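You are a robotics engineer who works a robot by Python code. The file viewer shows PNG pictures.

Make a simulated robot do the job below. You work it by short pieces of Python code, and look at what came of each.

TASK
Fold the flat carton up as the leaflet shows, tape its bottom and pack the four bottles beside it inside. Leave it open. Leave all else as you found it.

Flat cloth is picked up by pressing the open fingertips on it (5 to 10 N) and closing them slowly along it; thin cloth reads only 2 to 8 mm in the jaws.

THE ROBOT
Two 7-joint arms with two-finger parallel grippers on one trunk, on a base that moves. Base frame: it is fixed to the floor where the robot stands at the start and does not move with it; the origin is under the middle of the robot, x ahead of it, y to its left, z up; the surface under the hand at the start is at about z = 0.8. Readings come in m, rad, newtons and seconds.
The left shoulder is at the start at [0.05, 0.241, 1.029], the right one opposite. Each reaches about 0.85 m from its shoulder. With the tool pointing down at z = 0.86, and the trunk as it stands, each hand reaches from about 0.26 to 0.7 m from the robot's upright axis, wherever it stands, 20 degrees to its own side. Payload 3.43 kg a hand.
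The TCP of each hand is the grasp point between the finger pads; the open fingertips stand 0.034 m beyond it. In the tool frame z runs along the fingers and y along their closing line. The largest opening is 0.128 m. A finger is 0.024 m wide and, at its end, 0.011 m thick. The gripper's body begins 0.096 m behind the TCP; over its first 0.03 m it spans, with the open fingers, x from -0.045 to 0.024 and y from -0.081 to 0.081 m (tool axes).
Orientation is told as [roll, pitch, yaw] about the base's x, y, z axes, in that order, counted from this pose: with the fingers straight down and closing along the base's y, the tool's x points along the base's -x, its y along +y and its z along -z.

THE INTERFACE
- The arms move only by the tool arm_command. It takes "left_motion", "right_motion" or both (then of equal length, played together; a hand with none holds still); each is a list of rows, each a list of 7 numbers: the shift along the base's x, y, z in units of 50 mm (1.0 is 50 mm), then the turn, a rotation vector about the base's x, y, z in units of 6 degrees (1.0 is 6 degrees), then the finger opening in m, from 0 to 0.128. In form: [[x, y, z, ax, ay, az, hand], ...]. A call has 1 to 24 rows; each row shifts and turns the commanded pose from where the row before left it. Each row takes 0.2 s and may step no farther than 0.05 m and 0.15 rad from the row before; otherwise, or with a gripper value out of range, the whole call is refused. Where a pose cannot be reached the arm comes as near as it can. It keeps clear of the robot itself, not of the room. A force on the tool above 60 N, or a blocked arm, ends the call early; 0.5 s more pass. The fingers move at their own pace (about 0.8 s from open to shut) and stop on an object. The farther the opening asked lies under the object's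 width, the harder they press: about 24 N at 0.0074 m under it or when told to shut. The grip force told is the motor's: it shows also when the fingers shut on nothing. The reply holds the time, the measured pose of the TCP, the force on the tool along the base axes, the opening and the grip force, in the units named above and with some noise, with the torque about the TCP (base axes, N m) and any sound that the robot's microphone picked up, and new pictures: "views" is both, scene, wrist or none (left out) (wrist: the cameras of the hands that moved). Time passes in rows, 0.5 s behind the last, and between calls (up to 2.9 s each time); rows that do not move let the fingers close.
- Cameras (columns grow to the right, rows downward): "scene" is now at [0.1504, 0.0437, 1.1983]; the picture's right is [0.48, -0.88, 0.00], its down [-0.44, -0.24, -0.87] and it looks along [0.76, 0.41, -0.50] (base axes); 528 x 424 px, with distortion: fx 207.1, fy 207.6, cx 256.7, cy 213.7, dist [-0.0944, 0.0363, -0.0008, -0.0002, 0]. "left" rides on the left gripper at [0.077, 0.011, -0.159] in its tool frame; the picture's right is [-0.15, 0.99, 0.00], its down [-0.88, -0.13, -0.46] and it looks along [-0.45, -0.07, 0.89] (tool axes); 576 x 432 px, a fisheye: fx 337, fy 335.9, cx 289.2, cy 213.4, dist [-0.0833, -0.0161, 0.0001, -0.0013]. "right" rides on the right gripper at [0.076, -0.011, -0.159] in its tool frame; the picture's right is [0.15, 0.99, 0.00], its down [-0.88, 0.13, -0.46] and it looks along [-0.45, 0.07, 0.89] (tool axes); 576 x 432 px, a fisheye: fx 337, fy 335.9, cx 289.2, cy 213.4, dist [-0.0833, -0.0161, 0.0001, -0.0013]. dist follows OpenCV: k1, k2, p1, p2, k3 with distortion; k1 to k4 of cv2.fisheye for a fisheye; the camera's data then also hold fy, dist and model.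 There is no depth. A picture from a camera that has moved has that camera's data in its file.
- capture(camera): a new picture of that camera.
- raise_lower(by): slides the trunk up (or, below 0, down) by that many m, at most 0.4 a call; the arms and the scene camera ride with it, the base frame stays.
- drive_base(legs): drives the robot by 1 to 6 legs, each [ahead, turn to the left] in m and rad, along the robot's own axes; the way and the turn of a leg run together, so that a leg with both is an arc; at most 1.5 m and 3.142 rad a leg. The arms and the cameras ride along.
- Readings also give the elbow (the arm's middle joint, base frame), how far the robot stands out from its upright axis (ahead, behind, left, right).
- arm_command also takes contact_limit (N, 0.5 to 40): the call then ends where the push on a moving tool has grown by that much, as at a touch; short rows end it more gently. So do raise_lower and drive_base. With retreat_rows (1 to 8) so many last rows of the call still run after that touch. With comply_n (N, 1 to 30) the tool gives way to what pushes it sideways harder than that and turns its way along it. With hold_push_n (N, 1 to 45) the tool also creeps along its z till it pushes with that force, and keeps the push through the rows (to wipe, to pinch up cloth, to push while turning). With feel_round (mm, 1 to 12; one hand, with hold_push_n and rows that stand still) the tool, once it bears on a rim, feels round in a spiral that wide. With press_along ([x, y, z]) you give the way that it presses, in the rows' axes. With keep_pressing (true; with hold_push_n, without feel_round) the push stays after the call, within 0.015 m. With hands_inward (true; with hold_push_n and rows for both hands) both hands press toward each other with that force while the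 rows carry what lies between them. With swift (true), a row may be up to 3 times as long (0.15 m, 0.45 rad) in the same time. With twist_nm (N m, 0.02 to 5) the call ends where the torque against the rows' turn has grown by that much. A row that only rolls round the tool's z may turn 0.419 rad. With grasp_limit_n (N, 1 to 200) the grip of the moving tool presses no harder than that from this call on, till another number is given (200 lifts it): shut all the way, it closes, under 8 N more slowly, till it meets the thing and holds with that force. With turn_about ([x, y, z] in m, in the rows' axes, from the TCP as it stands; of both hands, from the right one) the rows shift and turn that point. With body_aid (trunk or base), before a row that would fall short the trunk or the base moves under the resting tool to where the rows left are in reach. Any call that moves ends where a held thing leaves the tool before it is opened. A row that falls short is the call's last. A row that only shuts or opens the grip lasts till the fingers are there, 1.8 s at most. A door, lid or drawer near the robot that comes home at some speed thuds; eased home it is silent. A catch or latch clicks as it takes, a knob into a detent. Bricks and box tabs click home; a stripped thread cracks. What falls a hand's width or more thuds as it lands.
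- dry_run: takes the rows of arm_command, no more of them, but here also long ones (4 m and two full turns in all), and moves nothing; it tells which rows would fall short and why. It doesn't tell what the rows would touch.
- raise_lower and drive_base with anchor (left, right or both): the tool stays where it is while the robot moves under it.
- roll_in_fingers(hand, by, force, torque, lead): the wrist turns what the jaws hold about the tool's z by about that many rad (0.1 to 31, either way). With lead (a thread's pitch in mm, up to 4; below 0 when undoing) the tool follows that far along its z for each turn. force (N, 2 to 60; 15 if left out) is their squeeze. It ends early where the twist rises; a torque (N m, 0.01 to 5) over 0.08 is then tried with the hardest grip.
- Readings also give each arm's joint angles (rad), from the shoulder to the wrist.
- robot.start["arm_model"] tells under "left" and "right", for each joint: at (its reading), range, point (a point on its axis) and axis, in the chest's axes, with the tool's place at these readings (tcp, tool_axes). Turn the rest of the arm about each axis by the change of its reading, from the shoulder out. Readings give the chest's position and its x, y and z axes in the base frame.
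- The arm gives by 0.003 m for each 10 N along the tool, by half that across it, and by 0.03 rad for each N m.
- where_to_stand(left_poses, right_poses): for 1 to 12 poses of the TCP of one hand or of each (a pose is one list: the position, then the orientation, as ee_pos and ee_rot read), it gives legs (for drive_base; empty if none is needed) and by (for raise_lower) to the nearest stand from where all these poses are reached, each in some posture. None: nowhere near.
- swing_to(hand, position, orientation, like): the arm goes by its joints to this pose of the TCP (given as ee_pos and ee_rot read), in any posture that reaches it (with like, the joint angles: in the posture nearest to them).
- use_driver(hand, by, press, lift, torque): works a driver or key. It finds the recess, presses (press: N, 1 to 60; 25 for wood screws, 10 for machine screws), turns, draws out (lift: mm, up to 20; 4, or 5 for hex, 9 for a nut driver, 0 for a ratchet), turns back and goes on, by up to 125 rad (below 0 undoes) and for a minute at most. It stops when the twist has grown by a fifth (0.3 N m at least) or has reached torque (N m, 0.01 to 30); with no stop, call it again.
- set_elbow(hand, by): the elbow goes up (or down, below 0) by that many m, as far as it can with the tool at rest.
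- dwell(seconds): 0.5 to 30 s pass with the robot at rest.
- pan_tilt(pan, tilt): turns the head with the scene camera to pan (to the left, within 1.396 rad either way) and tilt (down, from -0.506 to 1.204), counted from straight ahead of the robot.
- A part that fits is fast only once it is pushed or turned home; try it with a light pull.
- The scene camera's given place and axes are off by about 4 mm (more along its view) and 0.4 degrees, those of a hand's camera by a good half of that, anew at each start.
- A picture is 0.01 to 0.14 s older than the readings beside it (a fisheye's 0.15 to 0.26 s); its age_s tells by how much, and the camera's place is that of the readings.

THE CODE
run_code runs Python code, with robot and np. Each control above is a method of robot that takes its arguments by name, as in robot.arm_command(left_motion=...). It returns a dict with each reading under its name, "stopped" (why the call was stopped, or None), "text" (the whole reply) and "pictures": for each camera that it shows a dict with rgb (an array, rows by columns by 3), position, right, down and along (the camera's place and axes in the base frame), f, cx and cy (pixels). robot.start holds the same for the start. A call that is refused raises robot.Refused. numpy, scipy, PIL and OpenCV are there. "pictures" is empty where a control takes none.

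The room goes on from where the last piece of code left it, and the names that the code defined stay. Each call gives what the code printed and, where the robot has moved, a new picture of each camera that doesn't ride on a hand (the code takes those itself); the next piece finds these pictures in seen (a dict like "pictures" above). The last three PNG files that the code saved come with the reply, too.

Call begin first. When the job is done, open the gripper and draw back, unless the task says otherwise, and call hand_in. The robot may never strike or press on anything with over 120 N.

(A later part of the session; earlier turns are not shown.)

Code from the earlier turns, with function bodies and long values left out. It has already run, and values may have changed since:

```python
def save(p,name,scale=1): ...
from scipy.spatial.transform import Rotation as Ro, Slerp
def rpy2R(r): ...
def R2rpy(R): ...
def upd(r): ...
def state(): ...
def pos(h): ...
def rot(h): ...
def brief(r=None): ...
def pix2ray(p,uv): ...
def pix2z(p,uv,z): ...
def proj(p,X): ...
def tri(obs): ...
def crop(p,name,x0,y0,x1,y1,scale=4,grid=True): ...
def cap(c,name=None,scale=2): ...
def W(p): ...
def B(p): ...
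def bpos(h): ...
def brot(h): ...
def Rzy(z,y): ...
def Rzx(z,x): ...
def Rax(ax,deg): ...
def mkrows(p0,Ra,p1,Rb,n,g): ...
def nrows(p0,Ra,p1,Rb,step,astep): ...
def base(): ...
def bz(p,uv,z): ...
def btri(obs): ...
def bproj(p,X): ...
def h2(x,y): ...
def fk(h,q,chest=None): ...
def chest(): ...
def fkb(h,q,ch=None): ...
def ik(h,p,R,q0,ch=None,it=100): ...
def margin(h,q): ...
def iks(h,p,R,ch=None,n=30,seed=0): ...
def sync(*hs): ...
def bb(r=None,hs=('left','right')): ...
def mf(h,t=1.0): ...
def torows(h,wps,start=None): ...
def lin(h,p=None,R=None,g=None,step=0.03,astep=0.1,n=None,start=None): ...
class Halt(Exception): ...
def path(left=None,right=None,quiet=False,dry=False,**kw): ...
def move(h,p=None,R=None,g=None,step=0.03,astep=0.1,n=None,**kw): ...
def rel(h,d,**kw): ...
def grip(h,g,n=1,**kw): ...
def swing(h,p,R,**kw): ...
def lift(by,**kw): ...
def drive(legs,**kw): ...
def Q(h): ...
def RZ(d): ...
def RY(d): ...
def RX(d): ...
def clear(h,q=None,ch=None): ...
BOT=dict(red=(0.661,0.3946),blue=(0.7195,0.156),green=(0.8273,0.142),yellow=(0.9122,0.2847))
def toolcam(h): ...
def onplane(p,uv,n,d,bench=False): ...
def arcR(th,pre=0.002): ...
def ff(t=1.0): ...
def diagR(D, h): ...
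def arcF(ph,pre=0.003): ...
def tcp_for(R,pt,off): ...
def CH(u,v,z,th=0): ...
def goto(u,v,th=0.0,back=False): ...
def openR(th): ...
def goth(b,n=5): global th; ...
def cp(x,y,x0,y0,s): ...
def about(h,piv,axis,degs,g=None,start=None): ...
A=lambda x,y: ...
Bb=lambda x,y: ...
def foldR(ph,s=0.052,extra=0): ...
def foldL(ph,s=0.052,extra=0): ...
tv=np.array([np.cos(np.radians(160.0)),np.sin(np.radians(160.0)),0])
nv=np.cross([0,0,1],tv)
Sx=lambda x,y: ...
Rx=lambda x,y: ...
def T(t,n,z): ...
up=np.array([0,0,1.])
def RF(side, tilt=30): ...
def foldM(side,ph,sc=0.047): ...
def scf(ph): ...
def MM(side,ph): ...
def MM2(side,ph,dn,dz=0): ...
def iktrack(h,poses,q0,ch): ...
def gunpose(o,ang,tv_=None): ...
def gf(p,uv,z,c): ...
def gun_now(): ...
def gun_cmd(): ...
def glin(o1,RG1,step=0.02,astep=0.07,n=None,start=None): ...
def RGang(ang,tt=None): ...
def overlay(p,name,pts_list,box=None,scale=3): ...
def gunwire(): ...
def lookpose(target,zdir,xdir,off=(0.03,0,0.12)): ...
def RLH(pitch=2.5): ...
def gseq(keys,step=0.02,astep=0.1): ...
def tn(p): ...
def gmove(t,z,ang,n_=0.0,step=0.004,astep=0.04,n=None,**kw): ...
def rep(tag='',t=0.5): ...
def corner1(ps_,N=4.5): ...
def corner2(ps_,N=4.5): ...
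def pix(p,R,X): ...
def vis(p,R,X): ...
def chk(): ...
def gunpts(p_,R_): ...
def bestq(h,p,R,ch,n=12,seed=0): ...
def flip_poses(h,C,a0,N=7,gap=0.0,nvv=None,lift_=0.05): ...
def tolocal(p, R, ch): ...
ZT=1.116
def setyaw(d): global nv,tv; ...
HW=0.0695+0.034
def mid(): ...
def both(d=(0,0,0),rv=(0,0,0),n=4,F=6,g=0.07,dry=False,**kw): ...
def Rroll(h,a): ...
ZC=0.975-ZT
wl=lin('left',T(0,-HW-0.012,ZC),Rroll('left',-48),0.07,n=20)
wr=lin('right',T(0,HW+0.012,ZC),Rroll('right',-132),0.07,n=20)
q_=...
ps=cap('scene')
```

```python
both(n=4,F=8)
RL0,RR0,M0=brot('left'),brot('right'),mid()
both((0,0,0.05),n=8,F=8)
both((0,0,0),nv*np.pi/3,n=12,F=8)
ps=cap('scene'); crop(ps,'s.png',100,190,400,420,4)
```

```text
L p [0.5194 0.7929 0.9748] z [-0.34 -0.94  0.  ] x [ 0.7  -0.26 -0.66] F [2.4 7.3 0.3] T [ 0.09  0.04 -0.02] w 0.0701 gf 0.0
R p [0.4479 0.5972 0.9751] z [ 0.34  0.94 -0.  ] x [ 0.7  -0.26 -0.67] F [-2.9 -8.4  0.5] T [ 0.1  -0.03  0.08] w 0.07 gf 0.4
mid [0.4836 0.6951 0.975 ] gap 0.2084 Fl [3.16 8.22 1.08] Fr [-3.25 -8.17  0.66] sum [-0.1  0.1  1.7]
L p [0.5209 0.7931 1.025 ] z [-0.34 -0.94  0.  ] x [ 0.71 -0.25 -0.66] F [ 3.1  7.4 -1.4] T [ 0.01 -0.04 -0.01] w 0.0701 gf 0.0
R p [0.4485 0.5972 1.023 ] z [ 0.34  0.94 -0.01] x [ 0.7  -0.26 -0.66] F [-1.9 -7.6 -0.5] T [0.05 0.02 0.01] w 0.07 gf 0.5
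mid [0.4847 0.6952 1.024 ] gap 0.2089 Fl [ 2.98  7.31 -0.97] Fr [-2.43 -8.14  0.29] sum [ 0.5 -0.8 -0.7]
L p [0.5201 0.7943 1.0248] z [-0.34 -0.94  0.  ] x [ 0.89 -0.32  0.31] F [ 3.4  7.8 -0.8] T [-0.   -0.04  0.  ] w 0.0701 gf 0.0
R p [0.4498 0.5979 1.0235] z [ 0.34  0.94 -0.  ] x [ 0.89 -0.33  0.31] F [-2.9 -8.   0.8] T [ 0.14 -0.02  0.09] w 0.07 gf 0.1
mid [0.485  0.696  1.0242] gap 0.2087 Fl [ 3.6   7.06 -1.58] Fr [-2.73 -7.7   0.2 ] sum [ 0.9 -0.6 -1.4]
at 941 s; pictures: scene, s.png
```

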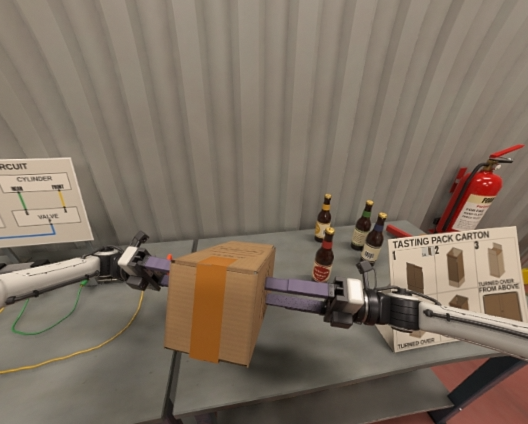

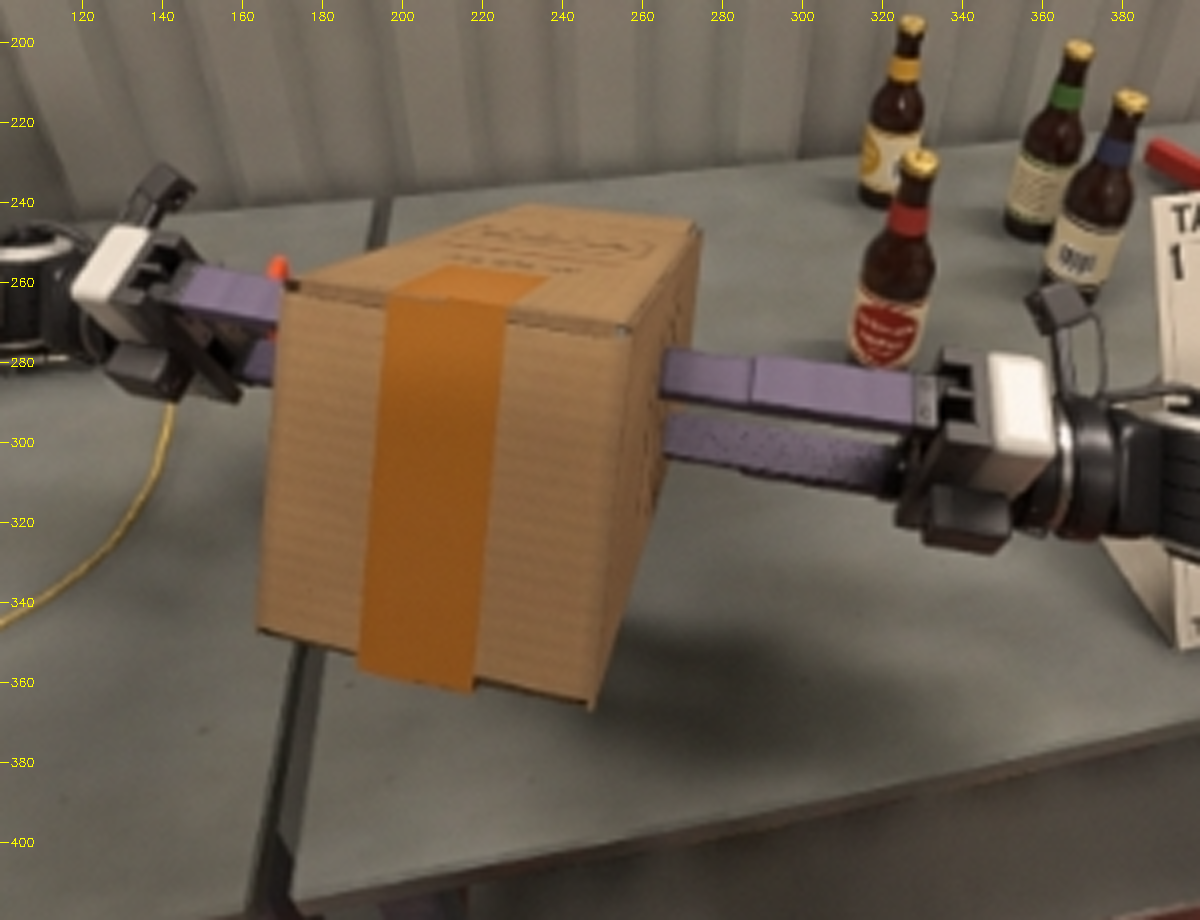

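```python
both((0,0,0),nv*np.pi/3,n=12,F=8)
both((0,0,0),nv*np.pi/3,n=12,F=8)
for h_,Rs in(('left',RL0),('right',RR0)):
    M_=brot(h_)@Rs.T; print(h_,'carton down axis',(M_@up).round(3))
print(Q('left').round(2),Q('right').round(2),clear('right'))
ps=cap('scene'); crop(ps,'s.png',100,170,400,400,4)
```

```text
L p [0.5179 0.7948 1.0264] z [-0.34 -0.94 -0.01] x [ 0.19 -0.07  0.98] F [ 3.3  7.6 -1.4] T [ 0.09  0.02 -0.03] w 0.0701 gf 0.1
R p [0.4489 0.5972 1.0235] z [0.34 0.94 0.01] x [ 0.19 -0.08  0.98] F [-3.3 -7.3  0.2] T [ 0.08 -0.    0.21] w 0.0701 gf 0.5
mid [0.4834 0.6961 1.025 ] gap 0.2093 Fl [ 4.03  7.09 -1.49] Fr [-3.38 -7.   -0.24] sum [ 0.7  0.1 -1.7]
L p [0.5195 0.7937 1.0251] z [-0.34 -0.94 -0.01] x [-0.7   0.25  0.67] F [ 3.1  8.1 -0.3] T [-0.02  0.03  0.01] w 0.0702 gf 0.2
R p [0.4501 0.596  1.0246] z [0.34 0.94 0.  ] x [-0.7   0.25  0.67] F [-3.4 -7.6 -1.4] T [-0.04 -0.01  0.1 ] w 0.0701 gf 0.7
mid [0.4848 0.6947 1.025 ] gap 0.2096 Fl [ 3.56  7.7  -0.26] Fr [-3.05 -7.48 -0.68] sum [ 0.5  0.2 -0.9]
left carton down axis [-0.005  0.003 -1.   ]
right carton down axis [-0.007  0.002 -1.   ]
[ 1.08  0.8  -1.31  1.12 -0.24  1.47 -2.64] [ 0.74  0.96 -1.1   1.85 -0.31  0.58 -2.62] {'leaf': 0.095, 'red': 0.171, 'blue': 0.344, 'green': 0.442, 'yellow': 0.442, 'tab': 0.135}
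at 950 s; pictures: scene, s.png
```

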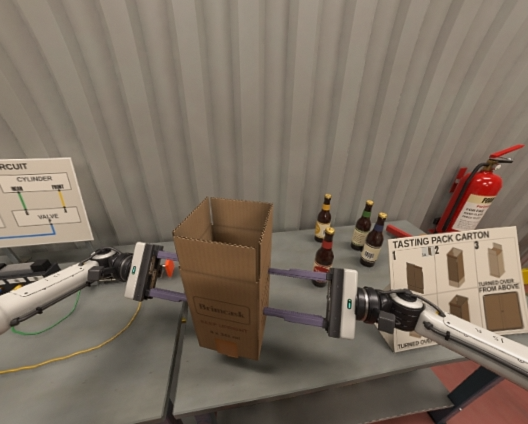

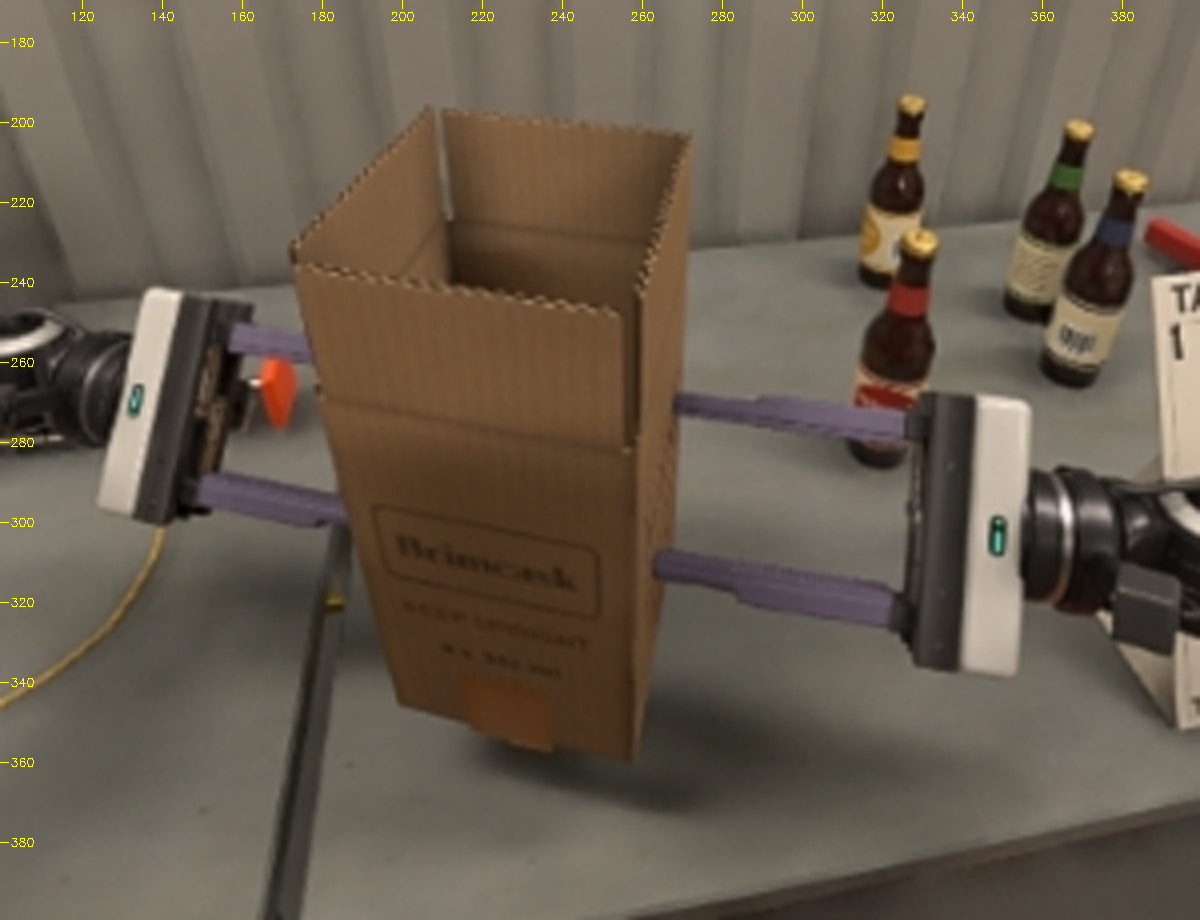

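```python
r=both((0,0,0.938-mid()[2]),n=14,dry=True)
if 'every row' in r['text']:
    both((0,0,0.946-mid()[2]),n=14,F=7); print(clear('right'),clear('left'))
    for i in range(6):
        both((0,0,-0.0015),n=2,F=6)
        fl_,fr_=ff(1.0)
        if (fl_+fr_)[2]>0.3: break
```

```text
every row is in reach
L p [0.5195 0.7947 0.9457] z [-0.34 -0.94 -0.01] x [-0.7   0.25  0.67] F [ 2.8  5.6 -0.6] T [0.01 0.01 0.06] w 0.0702 gf 0.0
R p [0.4486 0.5981 0.9468] z [0.34 0.94 0.  ] x [-0.7   0.25  0.67] F [-2.1 -5.2 -0.6] T [-0.03  0.01  0.08] w 0.0701 gf 0.8
mid [0.484  0.6964 0.9462] gap 0.2089 Fl [ 2.19  5.57 -0.38] Fr [-2.79 -5.75 -0.64] sum [-0.6 -0.2 -1. ]
{'leaf': 0.065, 'red': 0.157, 'blue': 0.334, 'green': 0.431, 'yellow': 0.427, 'tab': 0.055} {'leaf': 0.551, 'red': 0.426, 'blue': 0.672, 'green': 0.71, 'yellow': 0.609, 'tab': 0.055}
L p [0.5177 0.7943 0.943 ] z [-0.34 -0.94 -0.01] x [-0.7   0.25  0.67] F [ 2.3  4.6 -0.9] T [-0.06 -0.02  0.08] w 0.0702 gf 0.0
R p [0.4505 0.5969 0.9461] z [0.34 0.94 0.  ] x [-0.7   0.25  0.67] F [-2.6 -4.4 -1.6] T [0.01 0.   0.08] w 0.0701 gf 0.1
mid [0.4841 0.6956 0.9446] gap 0.2086 Fl [ 2.51  5.24 -0.34] Fr [-3.08 -5.03 -1.08] sum [-0.6  0.2 -1.4]
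L p [0.519  0.7945 0.9432] z [-0.34 -0.94 -0.01] x [-0.7   0.25  0.67] F [ 3.   4.4 -0.3] T [-0.05  0.01  0.1 ] w 0.0702 gf 0.1
R p [0.4501 0.5961 0.945 ] z [0.34 0.94 0.  ] x [-0.7   0.25  0.67] F [-2.7 -5.  -1. ] T [0.03 0.03 0.07] w 0.0701 gf 0.7
mid [0.4845 0.6953 0.9441] gap 0.2101 Fl [ 3.16  4.6  -0.36] Fr [-2.82 -4.86 -1.26] sum [ 0.3 -0.3 -1.6]
L p [0.5182 0.7951 0.9413] z [-0.34 -0.94 -0.  ] x [-0.7   0.25  0.66] F [2.5 6.4 0.8] T [-0.09 -0.02  0.09] w 0.0702 gf 0.0
R p [0.4501 0.5985 0.9433] z [0.34 0.94 0.  ] x [-0.7   0.25  0.67] F [-2.1 -4.3  0.2] T [-0.08 -0.05  0.1 ] w 0.0701 gf 0.0
mid [0.4842 0.6968 0.9423] gap 0.208 Fl [2.85 5.43 1.27] Fr [-2.96 -4.28  0.27] sum [-0.1  1.1  1.5]
at 965 s; pictures: scene
```

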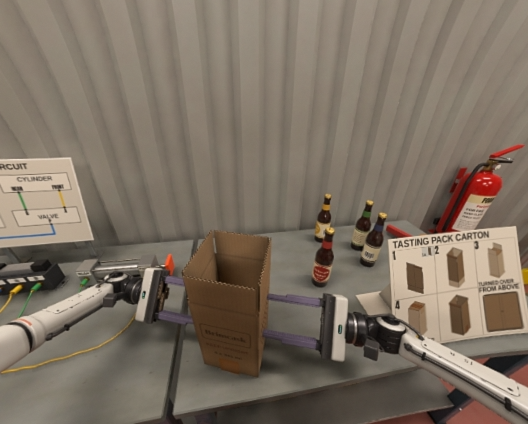

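```python
cc=mid()*[1,1,0]; sync()
path(left=lin('left',bpos('left')-nv*0.012,n=6),right=lin('right',bpos('right')+nv*0.012,n=6))
wl=lin('left',T(0.02,-HW-0.03,-0.05),Rroll('left',20),0.07,n=10); wr=lin('right',T(0.02,HW+0.025,-0.05),Rroll('right',20),0.07,n=10)
wl+=lin('left',T(0.03,-HW-0.05,0.11),Rroll('left',0),0.07,n=10,start=wl[-1][:2]); wr+=lin('right',T(0.03,HW+0.05,0.11),Rroll('right',0),0.07,n=10,start=wr[-1][:2])
r=path(left=wl,right=wr,dry=True)
if 'every row' in r['text']: path(left=wl,right=wr)
print(Q('left').round(2),Q('right').round(2)); chk()
```

```text
L p [0.52   0.8025 0.9415] z [-0.34 -0.94 -0.  ] x [-0.7   0.25  0.67] F [ 0.3 -0.3 -1. ] T [ 0.01  0.   -0.06] w 0.0701 gf 0.1
R p [0.4446 0.5887 0.9432] z [0.34 0.94 0.01] x [-0.7   0.25  0.67] F [-0.2 -0.4  0.7] T [-0.02  0.03  0.02] w 0.0702 gf 0.0
every row is in reach
L p [0.5059 0.8469 1.2266] z [-0.34 -0.94  0.  ] x [0. 0. 1.] F [-0.8 -0.5  0.1] T [-0.01 -0.   -0.02] w 0.0701 gf 0.1
R p [0.4032 0.5631 1.226 ] z [ 0.35  0.94 -0.  ] x [-0.  0.  1.] F [-0.  -0.5 -0.9] T [ 0.02 -0.    0.01] w 0.0702 gf 0.0
[ 1.44  1.02 -1.3   1.31 -0.11  1.5  -1.43] [ 1.28  1.3  -1.16  2.16 -0.26  0.53 -1.27]
at 972 s; pictures: scene
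```

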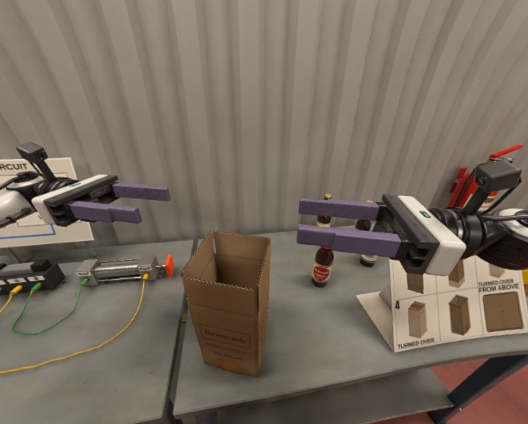

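```python
rel('left',-nv*0.07)
drive([[-0.30,0]])
r=lift(0.10); print(r['text'][-400:] if r['stopped'] else '')
zc=chest()[0][2]
def Rt(x,tiltdir,deg):  # fingers down, camera side x, wrist leaned toward tiltdir
    d=np.array(tiltdir,float); d/=np.linalg.norm(d)
    return Ro.from_rotvec(np.cross(up,d)*np.radians(deg)).as_matrix()@Rzx([0,0,-1],x)
for bu,bv,bth in((0.045,0.60,7),(0.045,0.68,7),(0.045,0.76,7)):
    ch_=CH(bu,bv,zc,bth); print(bu,bv,bth)
    for nm,td,dg in(('0',tv,0),('t8',tv,8),('t14',tv,14),('n8',nv,8),('n14',nv,14),('tn12',tv+nv,12)):
        R_=Rt(nv,td,dg); p_=cc+np.array([0,0,1.128])-R_[:,2]*0.224
        x=bestq('right',p_,R_,ch_,10); print('  ',nm,None if x is None else (round(x[0],2),x[1].round(2)))
```

```text
L p [0.5292 0.9148 1.2262] z [-0.34 -0.94  0.01] x [0. 0. 1.] F [-0.1 -0.1 -0.6] T [ 0.03 -0.01  0.01] w 0.0701 gf 0.1
base [-0.2768  0.7563 -0.1447] None
chest [-0.278   0.7572  1.2282] None

0.045 0.6 7
   0 None
   t8 (np.float64(0.0), array([ 2.38, -0.2 , -1.57,  0.74,  2.11, -2.01, -0.06]))
   t14 (np.float64(0.0), array([ 2.37, -0.19, -1.46,  0.9 ,  2.  , -2.  ,  0.08]))
   n8 None
   n14 (np.float64(0.0), array([ 2.06,  0.16, -1.07,  1.21, -1.28,  2.  , -2.97]))
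   tn12 (np.float64(0.02), array([ 2.3 ,  0.06, -1.38,  1.17, -1.11,  1.9 , -2.98]))
0.045 0.68 7
   0 None
   t8 None
   t14 (np.float64(0.01), array([ 2.38,  0.1 , -1.46,  1.25, -1.08,  1.99, -2.99]))
   n8 None
   n14 (np.float64(0.0), array([ 2.08,  0.41, -1.12,  1.39, -1.16,  2.01, -3.  ]))
   tn12 (np.float64(0.04), array([ 2.25,  0.3 , -1.3 ,  1.41, -1.12,  1.96, -2.95]))
0.045 0.76 7
   0 None
   t8 None
   t14 (np.float64(0.0), array([ 2.38,  0.35, -1.46,  1.48, -1.05,  2.01, -3.  ]))
   n8 None
   n14 (np.float64(0.0), array([-0.37,  2.57,  0.97,  1.48, -0.57,  1.63,  2.79]))
   tn12 None
at 977 s; pictures: scene
```

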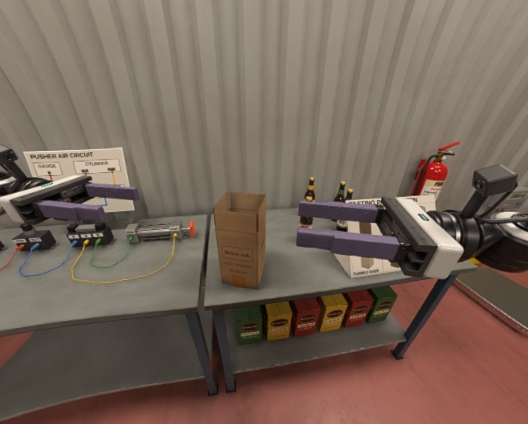

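```python
SG=np.array([0.50,0.49,0])
for bu,bv,bth in((0.055,0.60,7),(0.055,0.54,7),(0.06,0.56,2)):
    ch_=CH(bu,bv,zc,bth); print(bu,bv,bth)
    for xn,xx in(('+n',nv),('-n',-nv)):
        x=bestq('left',SG+[0,0,1.025],Rt(xx,tv,0),ch_,8); print('  ',xn,'stage',None if x is None else (round(x[0],2),x[1].round(2)))
        for nm,td,dg,zb in(('0',tv,0,1.05),('t14',tv,14,1.13),('t20',tv,20,1.135)):
            R_=Rt(xx,td,dg); p_=cc+np.array([0,0,zb])-R_[:,2]*0.224
            x=bestq('left',p_,R_,ch_,8); print('  ',xn,nm,None if x is None else (round(x[0],2),x[1].round(2)))
    for k_,b_ in BOT.items():
        sh_=ch_[0]+ch_[1]@np.array([0.05,-0.241,0]); d_=np.array([b_[0],b_[1],0])-sh_*[1,1,0]; L_=np.linalg.norm(d_); d_/=L_
        for th_ in range(0,90,5):
            z_=d_*np.sin(np.radians(th_))-up*np.cos(np.radians(th_)); wr_=np.array([b_[0],b_[1],1.005])-z_*0.246
            if np.linalg.norm(wr_-sh_)<0.59: break
        print('   ',k_,round(L_,3),'tilt',th_)
```

```text
0.055 0.6 7
   +n stage (np.float64(0.04), array([ 1.44, -0.36, -1.26,  1.  , -1.87,  1.8 , -0.74]))
   +n 0 (np.float64(0.23), array([ 2.65,  0.04, -2.34,  1.25, -0.37,  1.56, -1.31]))
   +n t14 (np.float64(0.05), array([ 2.92,  0.25, -2.27,  1.49, -0.41,  1.46, -1.24]))
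   +n t20 (np.float64(0.01), array([ 2.96,  0.4 , -2.17,  1.67, -0.54,  1.38, -1.11]))
   -n stage (np.float64(0.05), array([ 1.83, -0.35, -1.82,  1.  , -1.18,  1.43,  2.39]))
   -n 0 (np.float64(0.0), array([ 2.06,  0.21, -1.34,  1.25, -1.18,  2.01,  2.28]))
   -n t14 (np.float64(0.0), array([ 2.17,  0.36, -1.16,  1.49, -1.18,  2.01,  2.43]))
   -n t20 (np.float64(0.01), array([ 2.11,  0.43, -1.04,  1.67, -1.22,  2.  ,  2.54]))
    red 0.528 tilt 0
    blue 0.622 tilt 10
    green 0.729 tilt 35
    yellow 0.783 tilt 55
0.055 0.54 7
   +n stage (np.float64(0.12), array([ 1.37, -0.17, -1.19,  1.25, -1.91,  1.89, -0.72]))
   +n 0 (np.float64(0.26), array([ 2.63,  0.21, -2.31,  1.33, -0.51,  1.58, -1.33]))
   +n t14 (np.float64(0.04), array([ 2.93,  0.39, -2.31,  1.54, -0.49,  1.49, -1.3 ]))
   +n t20 (np.float64(0.01), array([ 2.14,  0.61, -1.09,  1.72,  1.97, -1.99,  2.41]))
   -n stage (np.float64(0.25), array([ 1.88, -0.15, -1.86,  1.25, -1.17,  1.37,  2.41]))
   -n 0 (np.float64(0.0), array([ 2.08,  0.37, -1.4 ,  1.33, -1.16,  2.01,  2.2 ]))
   -n t14 (np.float64(0.0), array([ 2.19,  0.53, -1.22,  1.54, -1.14,  2.01,  2.32]))
   -n t20 (np.float64(0.0), array([-0.21,  2.57,  0.98,  1.72, -0.65,  1.46,  1.99]))
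    red 0.534 tilt 0
    blue 0.605 tilt 5
    green 0.713 tilt 30
    yellow 0.779 tilt 55
0.06 0.56 2
   +n stage (np.float64(0.1), array([ 1.35, -0.11, -1.18,  1.31, -1.9 ,  1.9 , -0.63]))
   +n 0 (np.float64(0.21), array([ 2.36,  0.44, -1.79,  1.43, -0.89,  1.8 , -0.96]))
   +n t14 (np.float64(0.01), array([ 2.96,  0.46, -2.27,  1.62, -0.54,  1.53, -1.17]))
   +n t20 (np.float64(0.03), array([-0.13,  2.54,  0.94,  1.78, -0.63,  1.47, -1.06]))
   -n stage (np.float64(0.33), array([ 1.84, -0.08, -1.81,  1.31, -1.24,  1.4 ,  2.52]))
   -n 0 (np.float64(0.0), array([ 2.09,  0.44, -1.4 ,  1.43, -1.12,  2.01,  2.32]))
   -n t14 (np.float64(0.0), array([-0.4 ,  2.57,  1.19,  1.61, -0.75,  1.66,  2.16]))
   -n t20 (np.float64(0.0), array([-0.09,  2.57,  0.89,  1.78, -0.59,  1.44,  2.05]))
    red 0.548 tilt 0
    blue 0.623 tilt 10
    green 0.731 tilt 40
    yellow 0.795 tilt 65
at 977 s; pictures: none, as the robot has not moved
```

```python
def sweep(h,p,R,q0,ch,steps=40):
    q,e=ik(h,p,R,q0,ch)
    if e>1e-3: return None
    best=(margin(h,q).min(),q)
    for sg in(1,-1):
        qq=q.copy(); prev=None
        for k in range(steps):
            pc,Rq,P,A_=fk(h,qq); J=np.r_[np.cross(A_,pc-P).T,A_.T]; n_=np.linalg.svd(J)[2][-1]
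            if prev is None: n_=n_*sg*np.sign(n_[2])
            elif n_@prev<0: n_=-n_
            prev=n_; qq,e=ik(h,p,R,qq+n_*0.06,ch,8)
            if e>1e-3: break
            m=margin(h,qq).min()
            if m>best[0]: best=(m,qq.copy())
            if m<1e-4 and k>2: break
    return best
qL=np.array([2.5,0.2,-1.9,1.3,-0.7,1.7,-1.1])
f2=lambda x:None if x is None else (round(float(x[0]),2),x[1].round(2))
for bu,bv,bth in((0.055,0.60,7),(0.055,0.54,7),(0.04,0.56,14),(0.0,0.56,14),(0.0,0.56,0)):
    ch_=CH(bu,bv,zc,bth); print(bu,bv,bth)
    print('   stage',f2(sweep('left',SG+[0,0,1.025],Rt(nv,tv,0),qL,ch_)))
    for nm,td,dg,zb in(('0',tv,0,1.05),('0',tv,0,1.08),('t8',tv,8,1.128),('t14',tv,14,1.13),('t20',tv,20,1.135)):
        R_=Rt(nv,td,dg); p_=cc+np.array([0,0,zb])-R_[:,2]*0.224
        print('  ',nm,zb,f2(sweep('left',p_,R_,qL,ch_)))
```

```text
0.055 0.6 7
   stage (0.07, array([ 1.64, -0.33, -1.54,  1.  , -1.52,  1.61, -0.71]))
   0 1.05 (0.39, array([ 2.56,  0.11, -2.18,  1.25, -0.53,  1.61, -1.21]))
   0 1.08 (0.32, array([ 2.61,  0.05, -2.25,  1.14, -0.44,  1.68, -1.28]))
   t8 1.128 (0.31, array([ 2.66,  0.24, -2.01,  1.28, -0.61,  1.69, -1.13]))
   t14 1.13 (0.36, array([ 2.61,  0.4 , -1.8 ,  1.49, -0.78,  1.65, -0.95]))
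   t20 1.135 (0.38, array([ 2.59,  0.53, -1.67,  1.67, -0.88,  1.61, -0.83]))
0.055 0.54 7
   stage (0.29, array([ 1.67, -0.12, -1.58,  1.25, -1.47,  1.58, -0.68]))
   0 1.05 (0.37, array([ 2.56,  0.27, -2.18,  1.33, -0.62,  1.63, -1.25]))
   0 1.08 (0.32, array([ 2.61,  0.21, -2.24,  1.23, -0.53,  1.69, -1.33]))
   t8 1.128 (0.29, array([ 2.67,  0.38, -2.04,  1.34, -0.67,  1.71, -1.2 ]))
   t14 1.13 (0.32, array([ 2.64,  0.54, -1.87,  1.54, -0.79,  1.68, -1.06]))
   t20 1.135 (0.35, array([ 2.62,  0.68, -1.74,  1.72, -0.88,  1.65, -0.95]))
0.04 0.56 14
   stage (0.01, array([ 1.64, -0.39, -1.54,  0.9 , -1.53,  1.61, -0.87]))
   0 1.05 (0.36, array([ 2.5 ,  0.01, -2.2 ,  1.07, -0.51,  1.65, -1.38]))
   0 1.08 (0.28, array([ 2.54, -0.05, -2.28,  0.94, -0.42,  1.73, -1.45]))
   t8 1.128 (0.33, array([ 2.64,  0.13, -2.11,  1.12, -0.54,  1.68, -1.35]))
   t14 1.13 (0.38, array([ 2.58,  0.33, -1.86,  1.37, -0.76,  1.62, -1.16]))
   t20 1.135 (0.42, array([ 2.54,  0.48, -1.7 ,  1.57, -0.89,  1.59, -1.02]))
0.0 0.56 14
   stage None
   0 1.05 (0.28, array([ 2.4 , -0.11, -2.28,  0.78, -0.49,  1.73, -1.49]))
   0 1.08 (0.16, array([ 2.4 , -0.19, -2.37,  0.6 , -0.4 ,  1.84, -1.56]))
   t8 1.128 (0.3, array([ 2.59, -0.  , -2.25,  0.89, -0.45,  1.71, -1.48]))
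   t14 1.13 (0.39, array([ 2.56,  0.23, -1.95,  1.19, -0.72,  1.61, -1.27]))
   t20 1.135 (0.44, array([ 2.53,  0.4 , -1.79,  1.43, -0.87,  1.55, -1.13]))
0.0 0.56 0
   stage (0.31, array([ 1.64, -0.09, -1.57,  1.05, -1.51,  1.6 , -0.78]))
   0 1.05 (0.32, array([ 2.5 ,  0.27, -2.24,  1.19, -0.65,  1.67, -1.27]))
   0 1.08 (0.26, array([ 2.53,  0.22, -2.27,  1.07, -0.59,  1.75, -1.32]))
   t8 1.128 (0.3, array([ 2.67,  0.34, -2.19,  1.22, -0.65,  1.71, -1.25]))
   t14 1.13 (0.32, array([ 2.64,  0.53, -1.97,  1.45, -0.82,  1.67, -1.07]))
   t20 1.135 (0.34, array([ 2.61,  0.67, -1.8 ,  1.63, -0.94,  1.66, -0.94]))
at 977 s; pictures: none, as the robot has not moved
```

```python
chP=CH(0.055,0.55,zc,7)
pl_=np.array([0.48,0.80,1.25]); Rl_=Rt(nv,tv,0); ql_=sweep('left',pl_,Rl_,qL,chP); print(f2(ql_))
def Rtilt(d,th):
    d=np.array([d[0],d[1],0.]); d/=np.linalg.norm(d); r=np.radians(th)
    return Rzx(d*np.sin(r)-up*np.cos(r), d*np.cos(r)+up*np.sin(r))
pr_=np.array([0.62,0.35,1.18]); Rr_=Rtilt([1,0.1],30); qr_=sweep('right',pr_,Rr_,np.array([2.0,0.5,-1.8,1.2,-1.3,1.0,0.4]),chP); print(f2(qr_))
import warnings; warnings.filterwarnings('ignore')
swing('right',*tolocal(pr_,Rr_,chP),like=[float(x) for x in qr_[1]]); print(Q('right').round(2))
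swing('left',*tolocal(pl_,Rl_,chP),like=[float(x) for x in ql_[1]]); print(Q('left').round(2))
```

```text
(0.35, array([ 2.55,  0.51, -2.21,  1.47, -0.77,  1.64, -1.34]))
(0.66, array([ 2.23,  0.93, -1.9 ,  1.84, -1.56,  1.34,  0.91]))
R p [0.2137 0.4168 1.1808] z [ 0.49 -0.08 -0.87] x [ 0.85 -0.14  0.5 ] F [-0.  -0.2 -1.1] T [-0.03 -0.01 -0.01] w 0.0702 gf 0.1
[ 2.18  0.95 -1.84  1.85 -1.59  1.37  0.91]
L p [0.1965 0.885  1.2506] z [ 0. -0. -1.] x [-0.58 -0.82  0.  ] F [-1.  -0.4  0. ] T [ 0.   -0.03 -0.04] w 0.0701 gf 0.1
[ 2.5   0.54 -2.13  1.47 -0.81  1.67 -1.3 ]
at 985 s; pictures: scene
```

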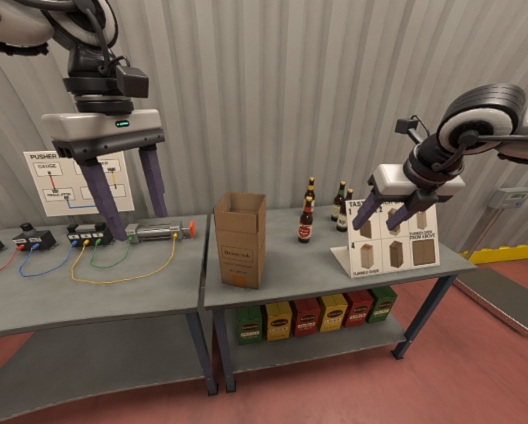

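```python
goto(-0.25,0.513,np.radians(7))
b_=base(); d_=np.array([0.055,0.55])-b_[:2]; a_=np.arctan2(d_[1],d_[0]); print(a_,np.linalg.norm(d_))
drive([[0,a_-b_[2]],[np.linalg.norm(d_)-0.005,0]]); bb(); print(clear('right'),clear('left'))
```

```text
base [-0.2393  0.5132  0.1603] None
0.1245569321294567 0.29659158635575217
base [0.0496 0.5527 0.1313] None
L p [0.4705 0.8032 1.2511] z [-0. -0. -1.] x [-0.34 -0.94  0.  ] F [ 0.  -0.4  0.9] T [ 0.02 -0.    0.02] w 0.0701 gf 0.0
R p [0.6135 0.3563 1.1811] z [ 0.5   0.05 -0.87] x [0.86 0.09 0.5 ] F [-0.2 -0.2 -0.2] T [-0.01  0.01  0.  ] w 0.0702 gf 0.1
{'leaf': 0.157, 'red': 0.209, 'blue': 0.281, 'green': 0.35, 'yellow': 0.37, 'tab': 0.417} {'leaf': 0.535, 'red': 0.492, 'blue': 0.697, 'green': 0.742, 'yellow': 0.671, 'tab': 0.5}
at 997 s; pictures: scene
```

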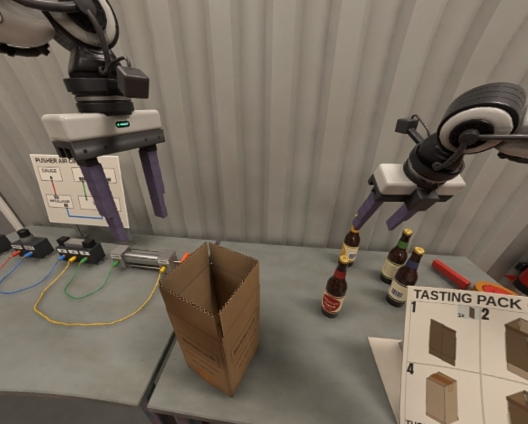

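```python
move('left',cc-nv*0.06+[0,0,1.19],Rt(nv,tv,0),0.11); robot.dwell(seconds=0.5)
pl=cap('left','l.png'); pr=cap('right','r.png'); ps=cap('scene'); crop(ps,'s.png',140,200,440,410,4)
```

```text
L p [0.5047 0.7546 1.1903] z [ 0.  0. -1.] x [-0.34 -0.94 -0.  ] F [-0.1 -0.4  1.2] T [0.04 0.   0.  ] w 0.11 gf 0.0
at 999 s; pictures: scene, l.png, r.png, s.png
```

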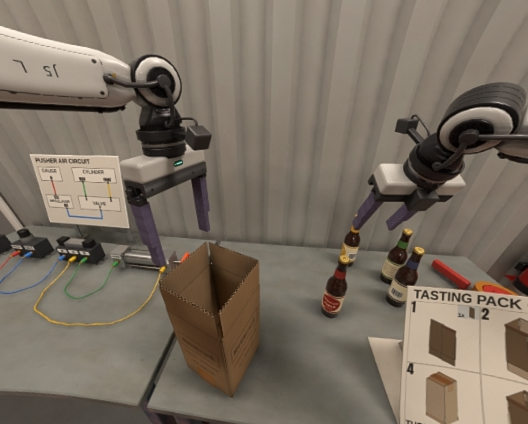

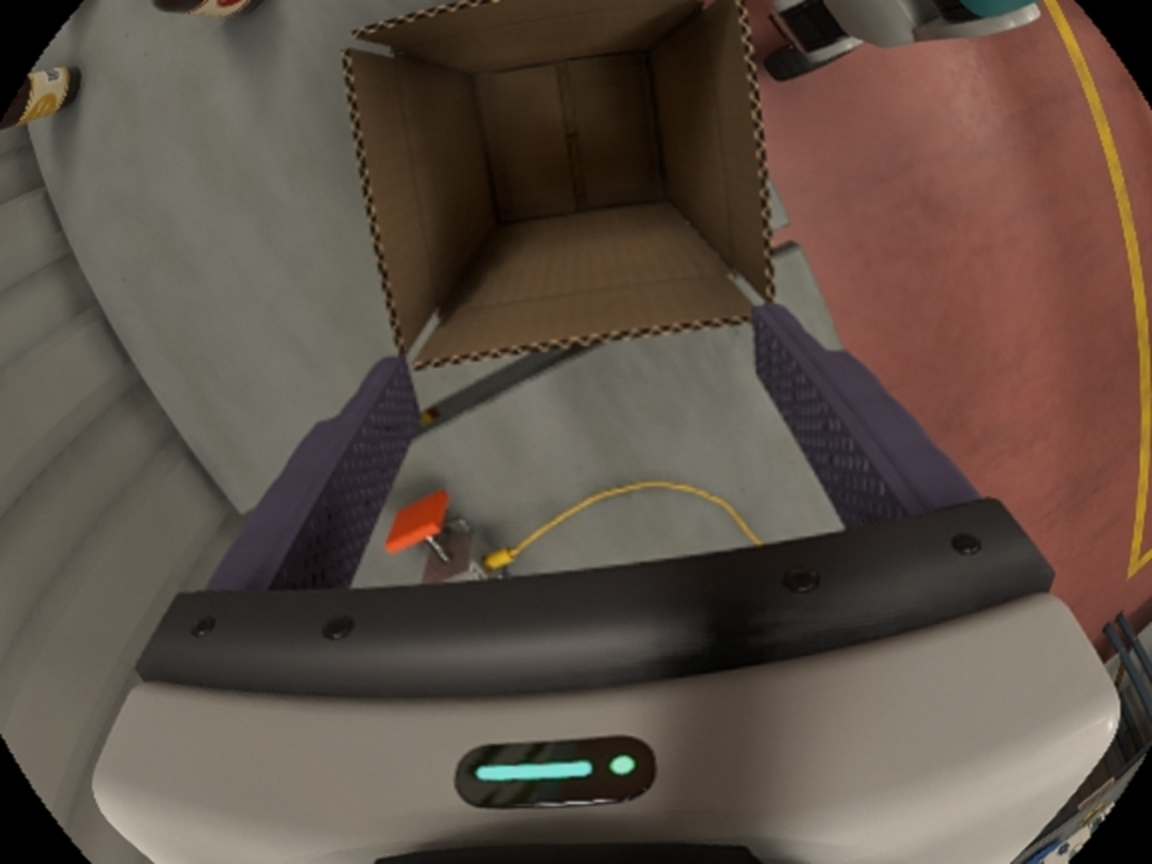

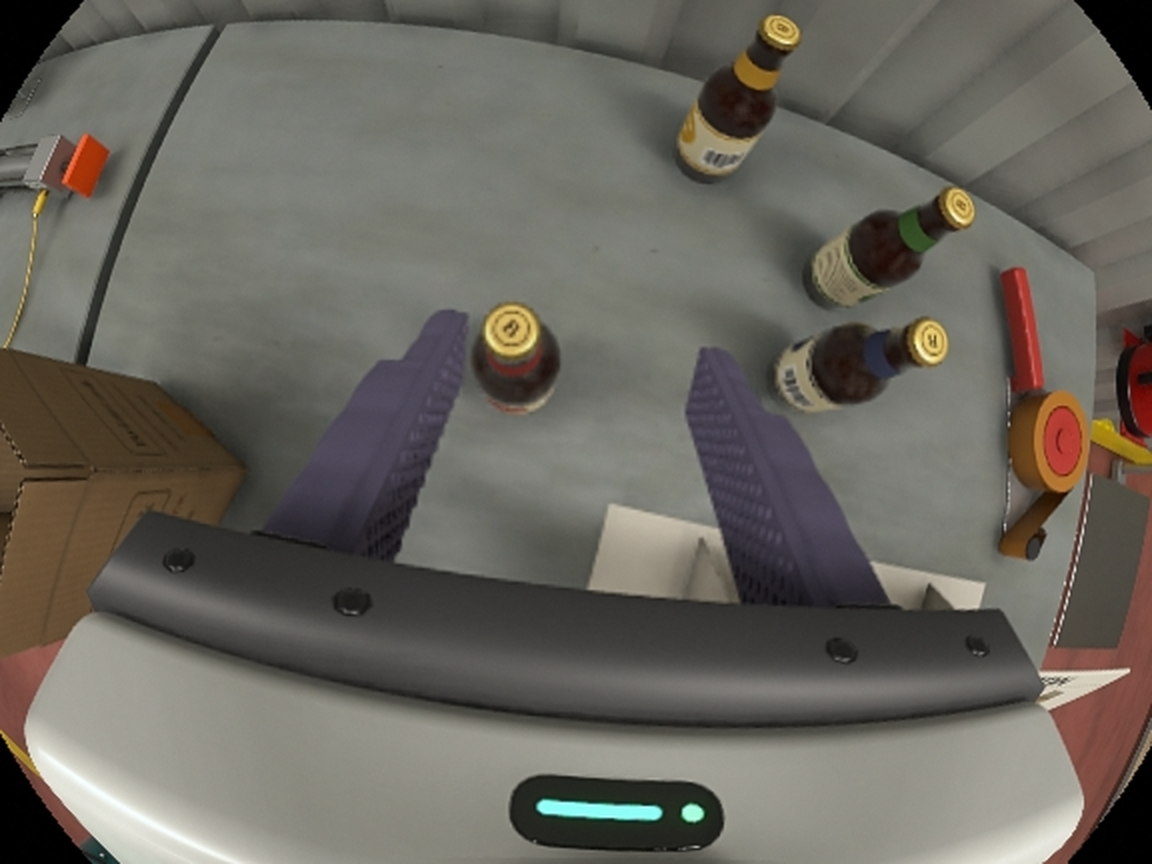

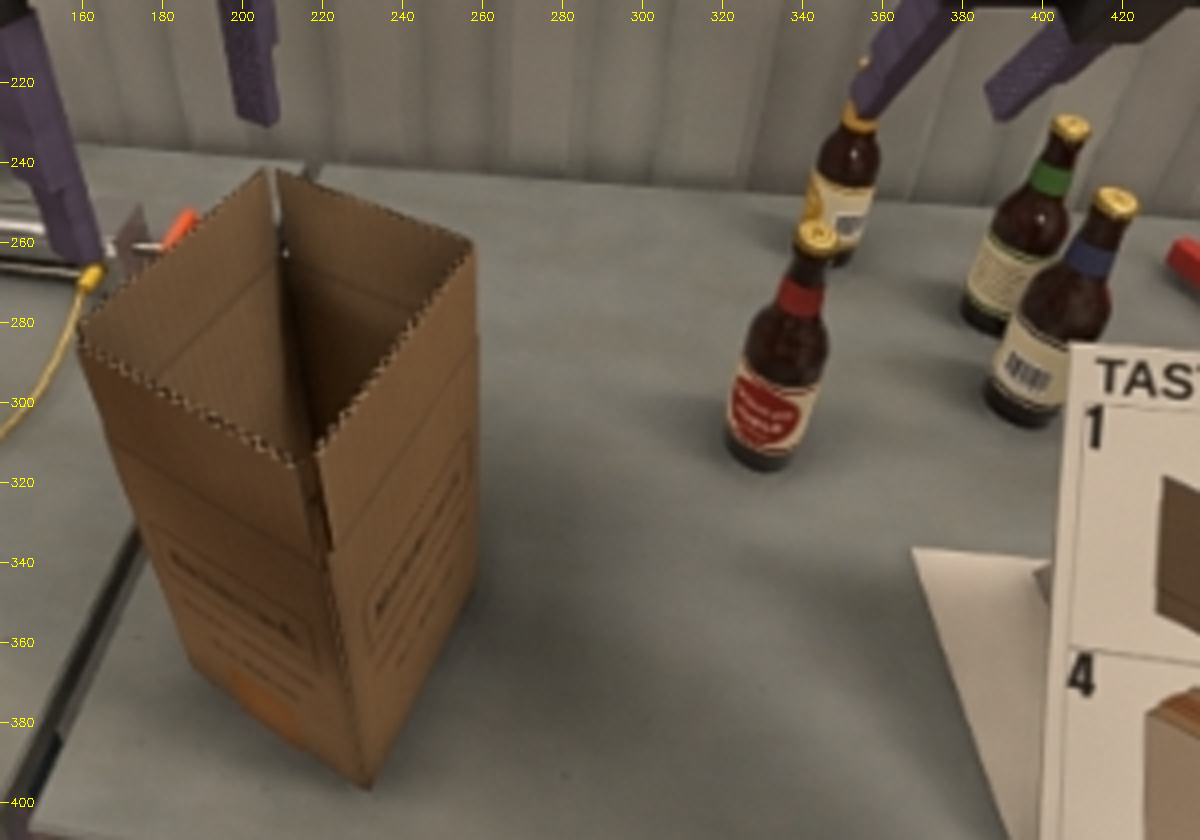

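```python
for x,y in((470,75),(649,51),(667,201),(498,225)):
    X=np.ravel(bz(pl,h2(x,y),0.807)); print('floor',X.round(4),tn(X))
for x,y in((346,50),(402,350),(416,366),(755,318),(770,300),(355,35)):
    X=np.ravel(bz(pl,h2(x,y),1.116)); print('rim',X.round(4),tn(X))
for k_,a_,s_ in(('red',(512,328),(818,236)),('blue',(929,341),(1116,201)),('green',(957,208),(1072,125)),('yellow',(780,32),None)):
    print(k_,BOT[k_],np.ravel(bz(pr,h2(*a_),1.025)).round(4), btri([(pr,h2(*a_)),(ps,cp(*s_,140,200,4))]) if s_ else '')
move('left',cc-nv*0.025+[0,0,1.19],Rt(nv,tv,0),0.11); robot.dwell(seconds=0.5)
pl2=cap('left'); crop(pl2,'l.png',150,0,420,250,4)
pr1=pr
move('right',[0.62,0.39,1.09],Rtilt([1,0.1],20),0.07); robot.dwell(seconds=0.5); print(clear('right'))
pr=cap('right','r.png')
```

```text
floor [0.5281 0.6122 0.807 ] [-0.0701  0.0645 -0.309 ]
floor [0.3939 0.6631 0.807 ] [ 0.0733  0.0625 -0.309 ]
floor [0.4418 0.7841 0.807 ] [ 0.0698 -0.0676 -0.309 ]
floor [0.5722 0.7368 0.807 ] [-0.0691 -0.0677 -0.309 ]
rim [0.5265 0.6186 1.116 ] [-0.0665  0.059   0.    ]
rim [0.5694 0.7308 1.116 ] [-0.0685 -0.0611  0.    ]
rim [0.5683 0.739  1.116 ] [-0.0645 -0.0685  0.    ]
rim [0.4465 0.7828 1.116 ] [ 0.0648 -0.068   0.    ]
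rim [0.4384 0.7789 1.116 ] [ 0.0712 -0.0615  0.    ]
rim [0.5208 0.6153 1.116 ] [-0.0623  0.064   0.    ]
red (0.661, 0.3946) [0.6584 0.3899 1.025 ] (array([0.6586, 0.3917, 1.031 ]), [0.0025, 0.0025])
blue (0.7195, 0.156) [0.7176 0.1545 1.025 ] (array([0.7137, 0.1654, 1.0377]), [0.0026, 0.0026])
green (0.8273, 0.142) [0.8176 0.1374 1.025 ] (array([0.8056, 0.1537, 1.044 ]), [0.0029, 0.0029])
yellow (0.9122, 0.2847) [0.9025 0.2781 1.025 ] 
L p [0.491  0.7223 1.1878] z [ 0.  0. -1.] x [-0.34 -0.94 -0.  ] F [0.7 0.1 0. ] T [-0.01 -0.    0.01] w 0.11 gf 0.0
R p [0.6176 0.3892 1.0897] z [ 0.34  0.03 -0.94] x [0.93 0.09 0.34] F [ 0.1 -0.2  0.2] T [0.02 0.01 0.03] w 0.0702 gf 0.0
{'leaf': 0.095, 'red': 0.121, 'blue': 0.231, 'green': 0.305, 'yellow': 0.318, 'tab': 0.333}
at 1002 s; pictures: scene, l.png, r.png
```

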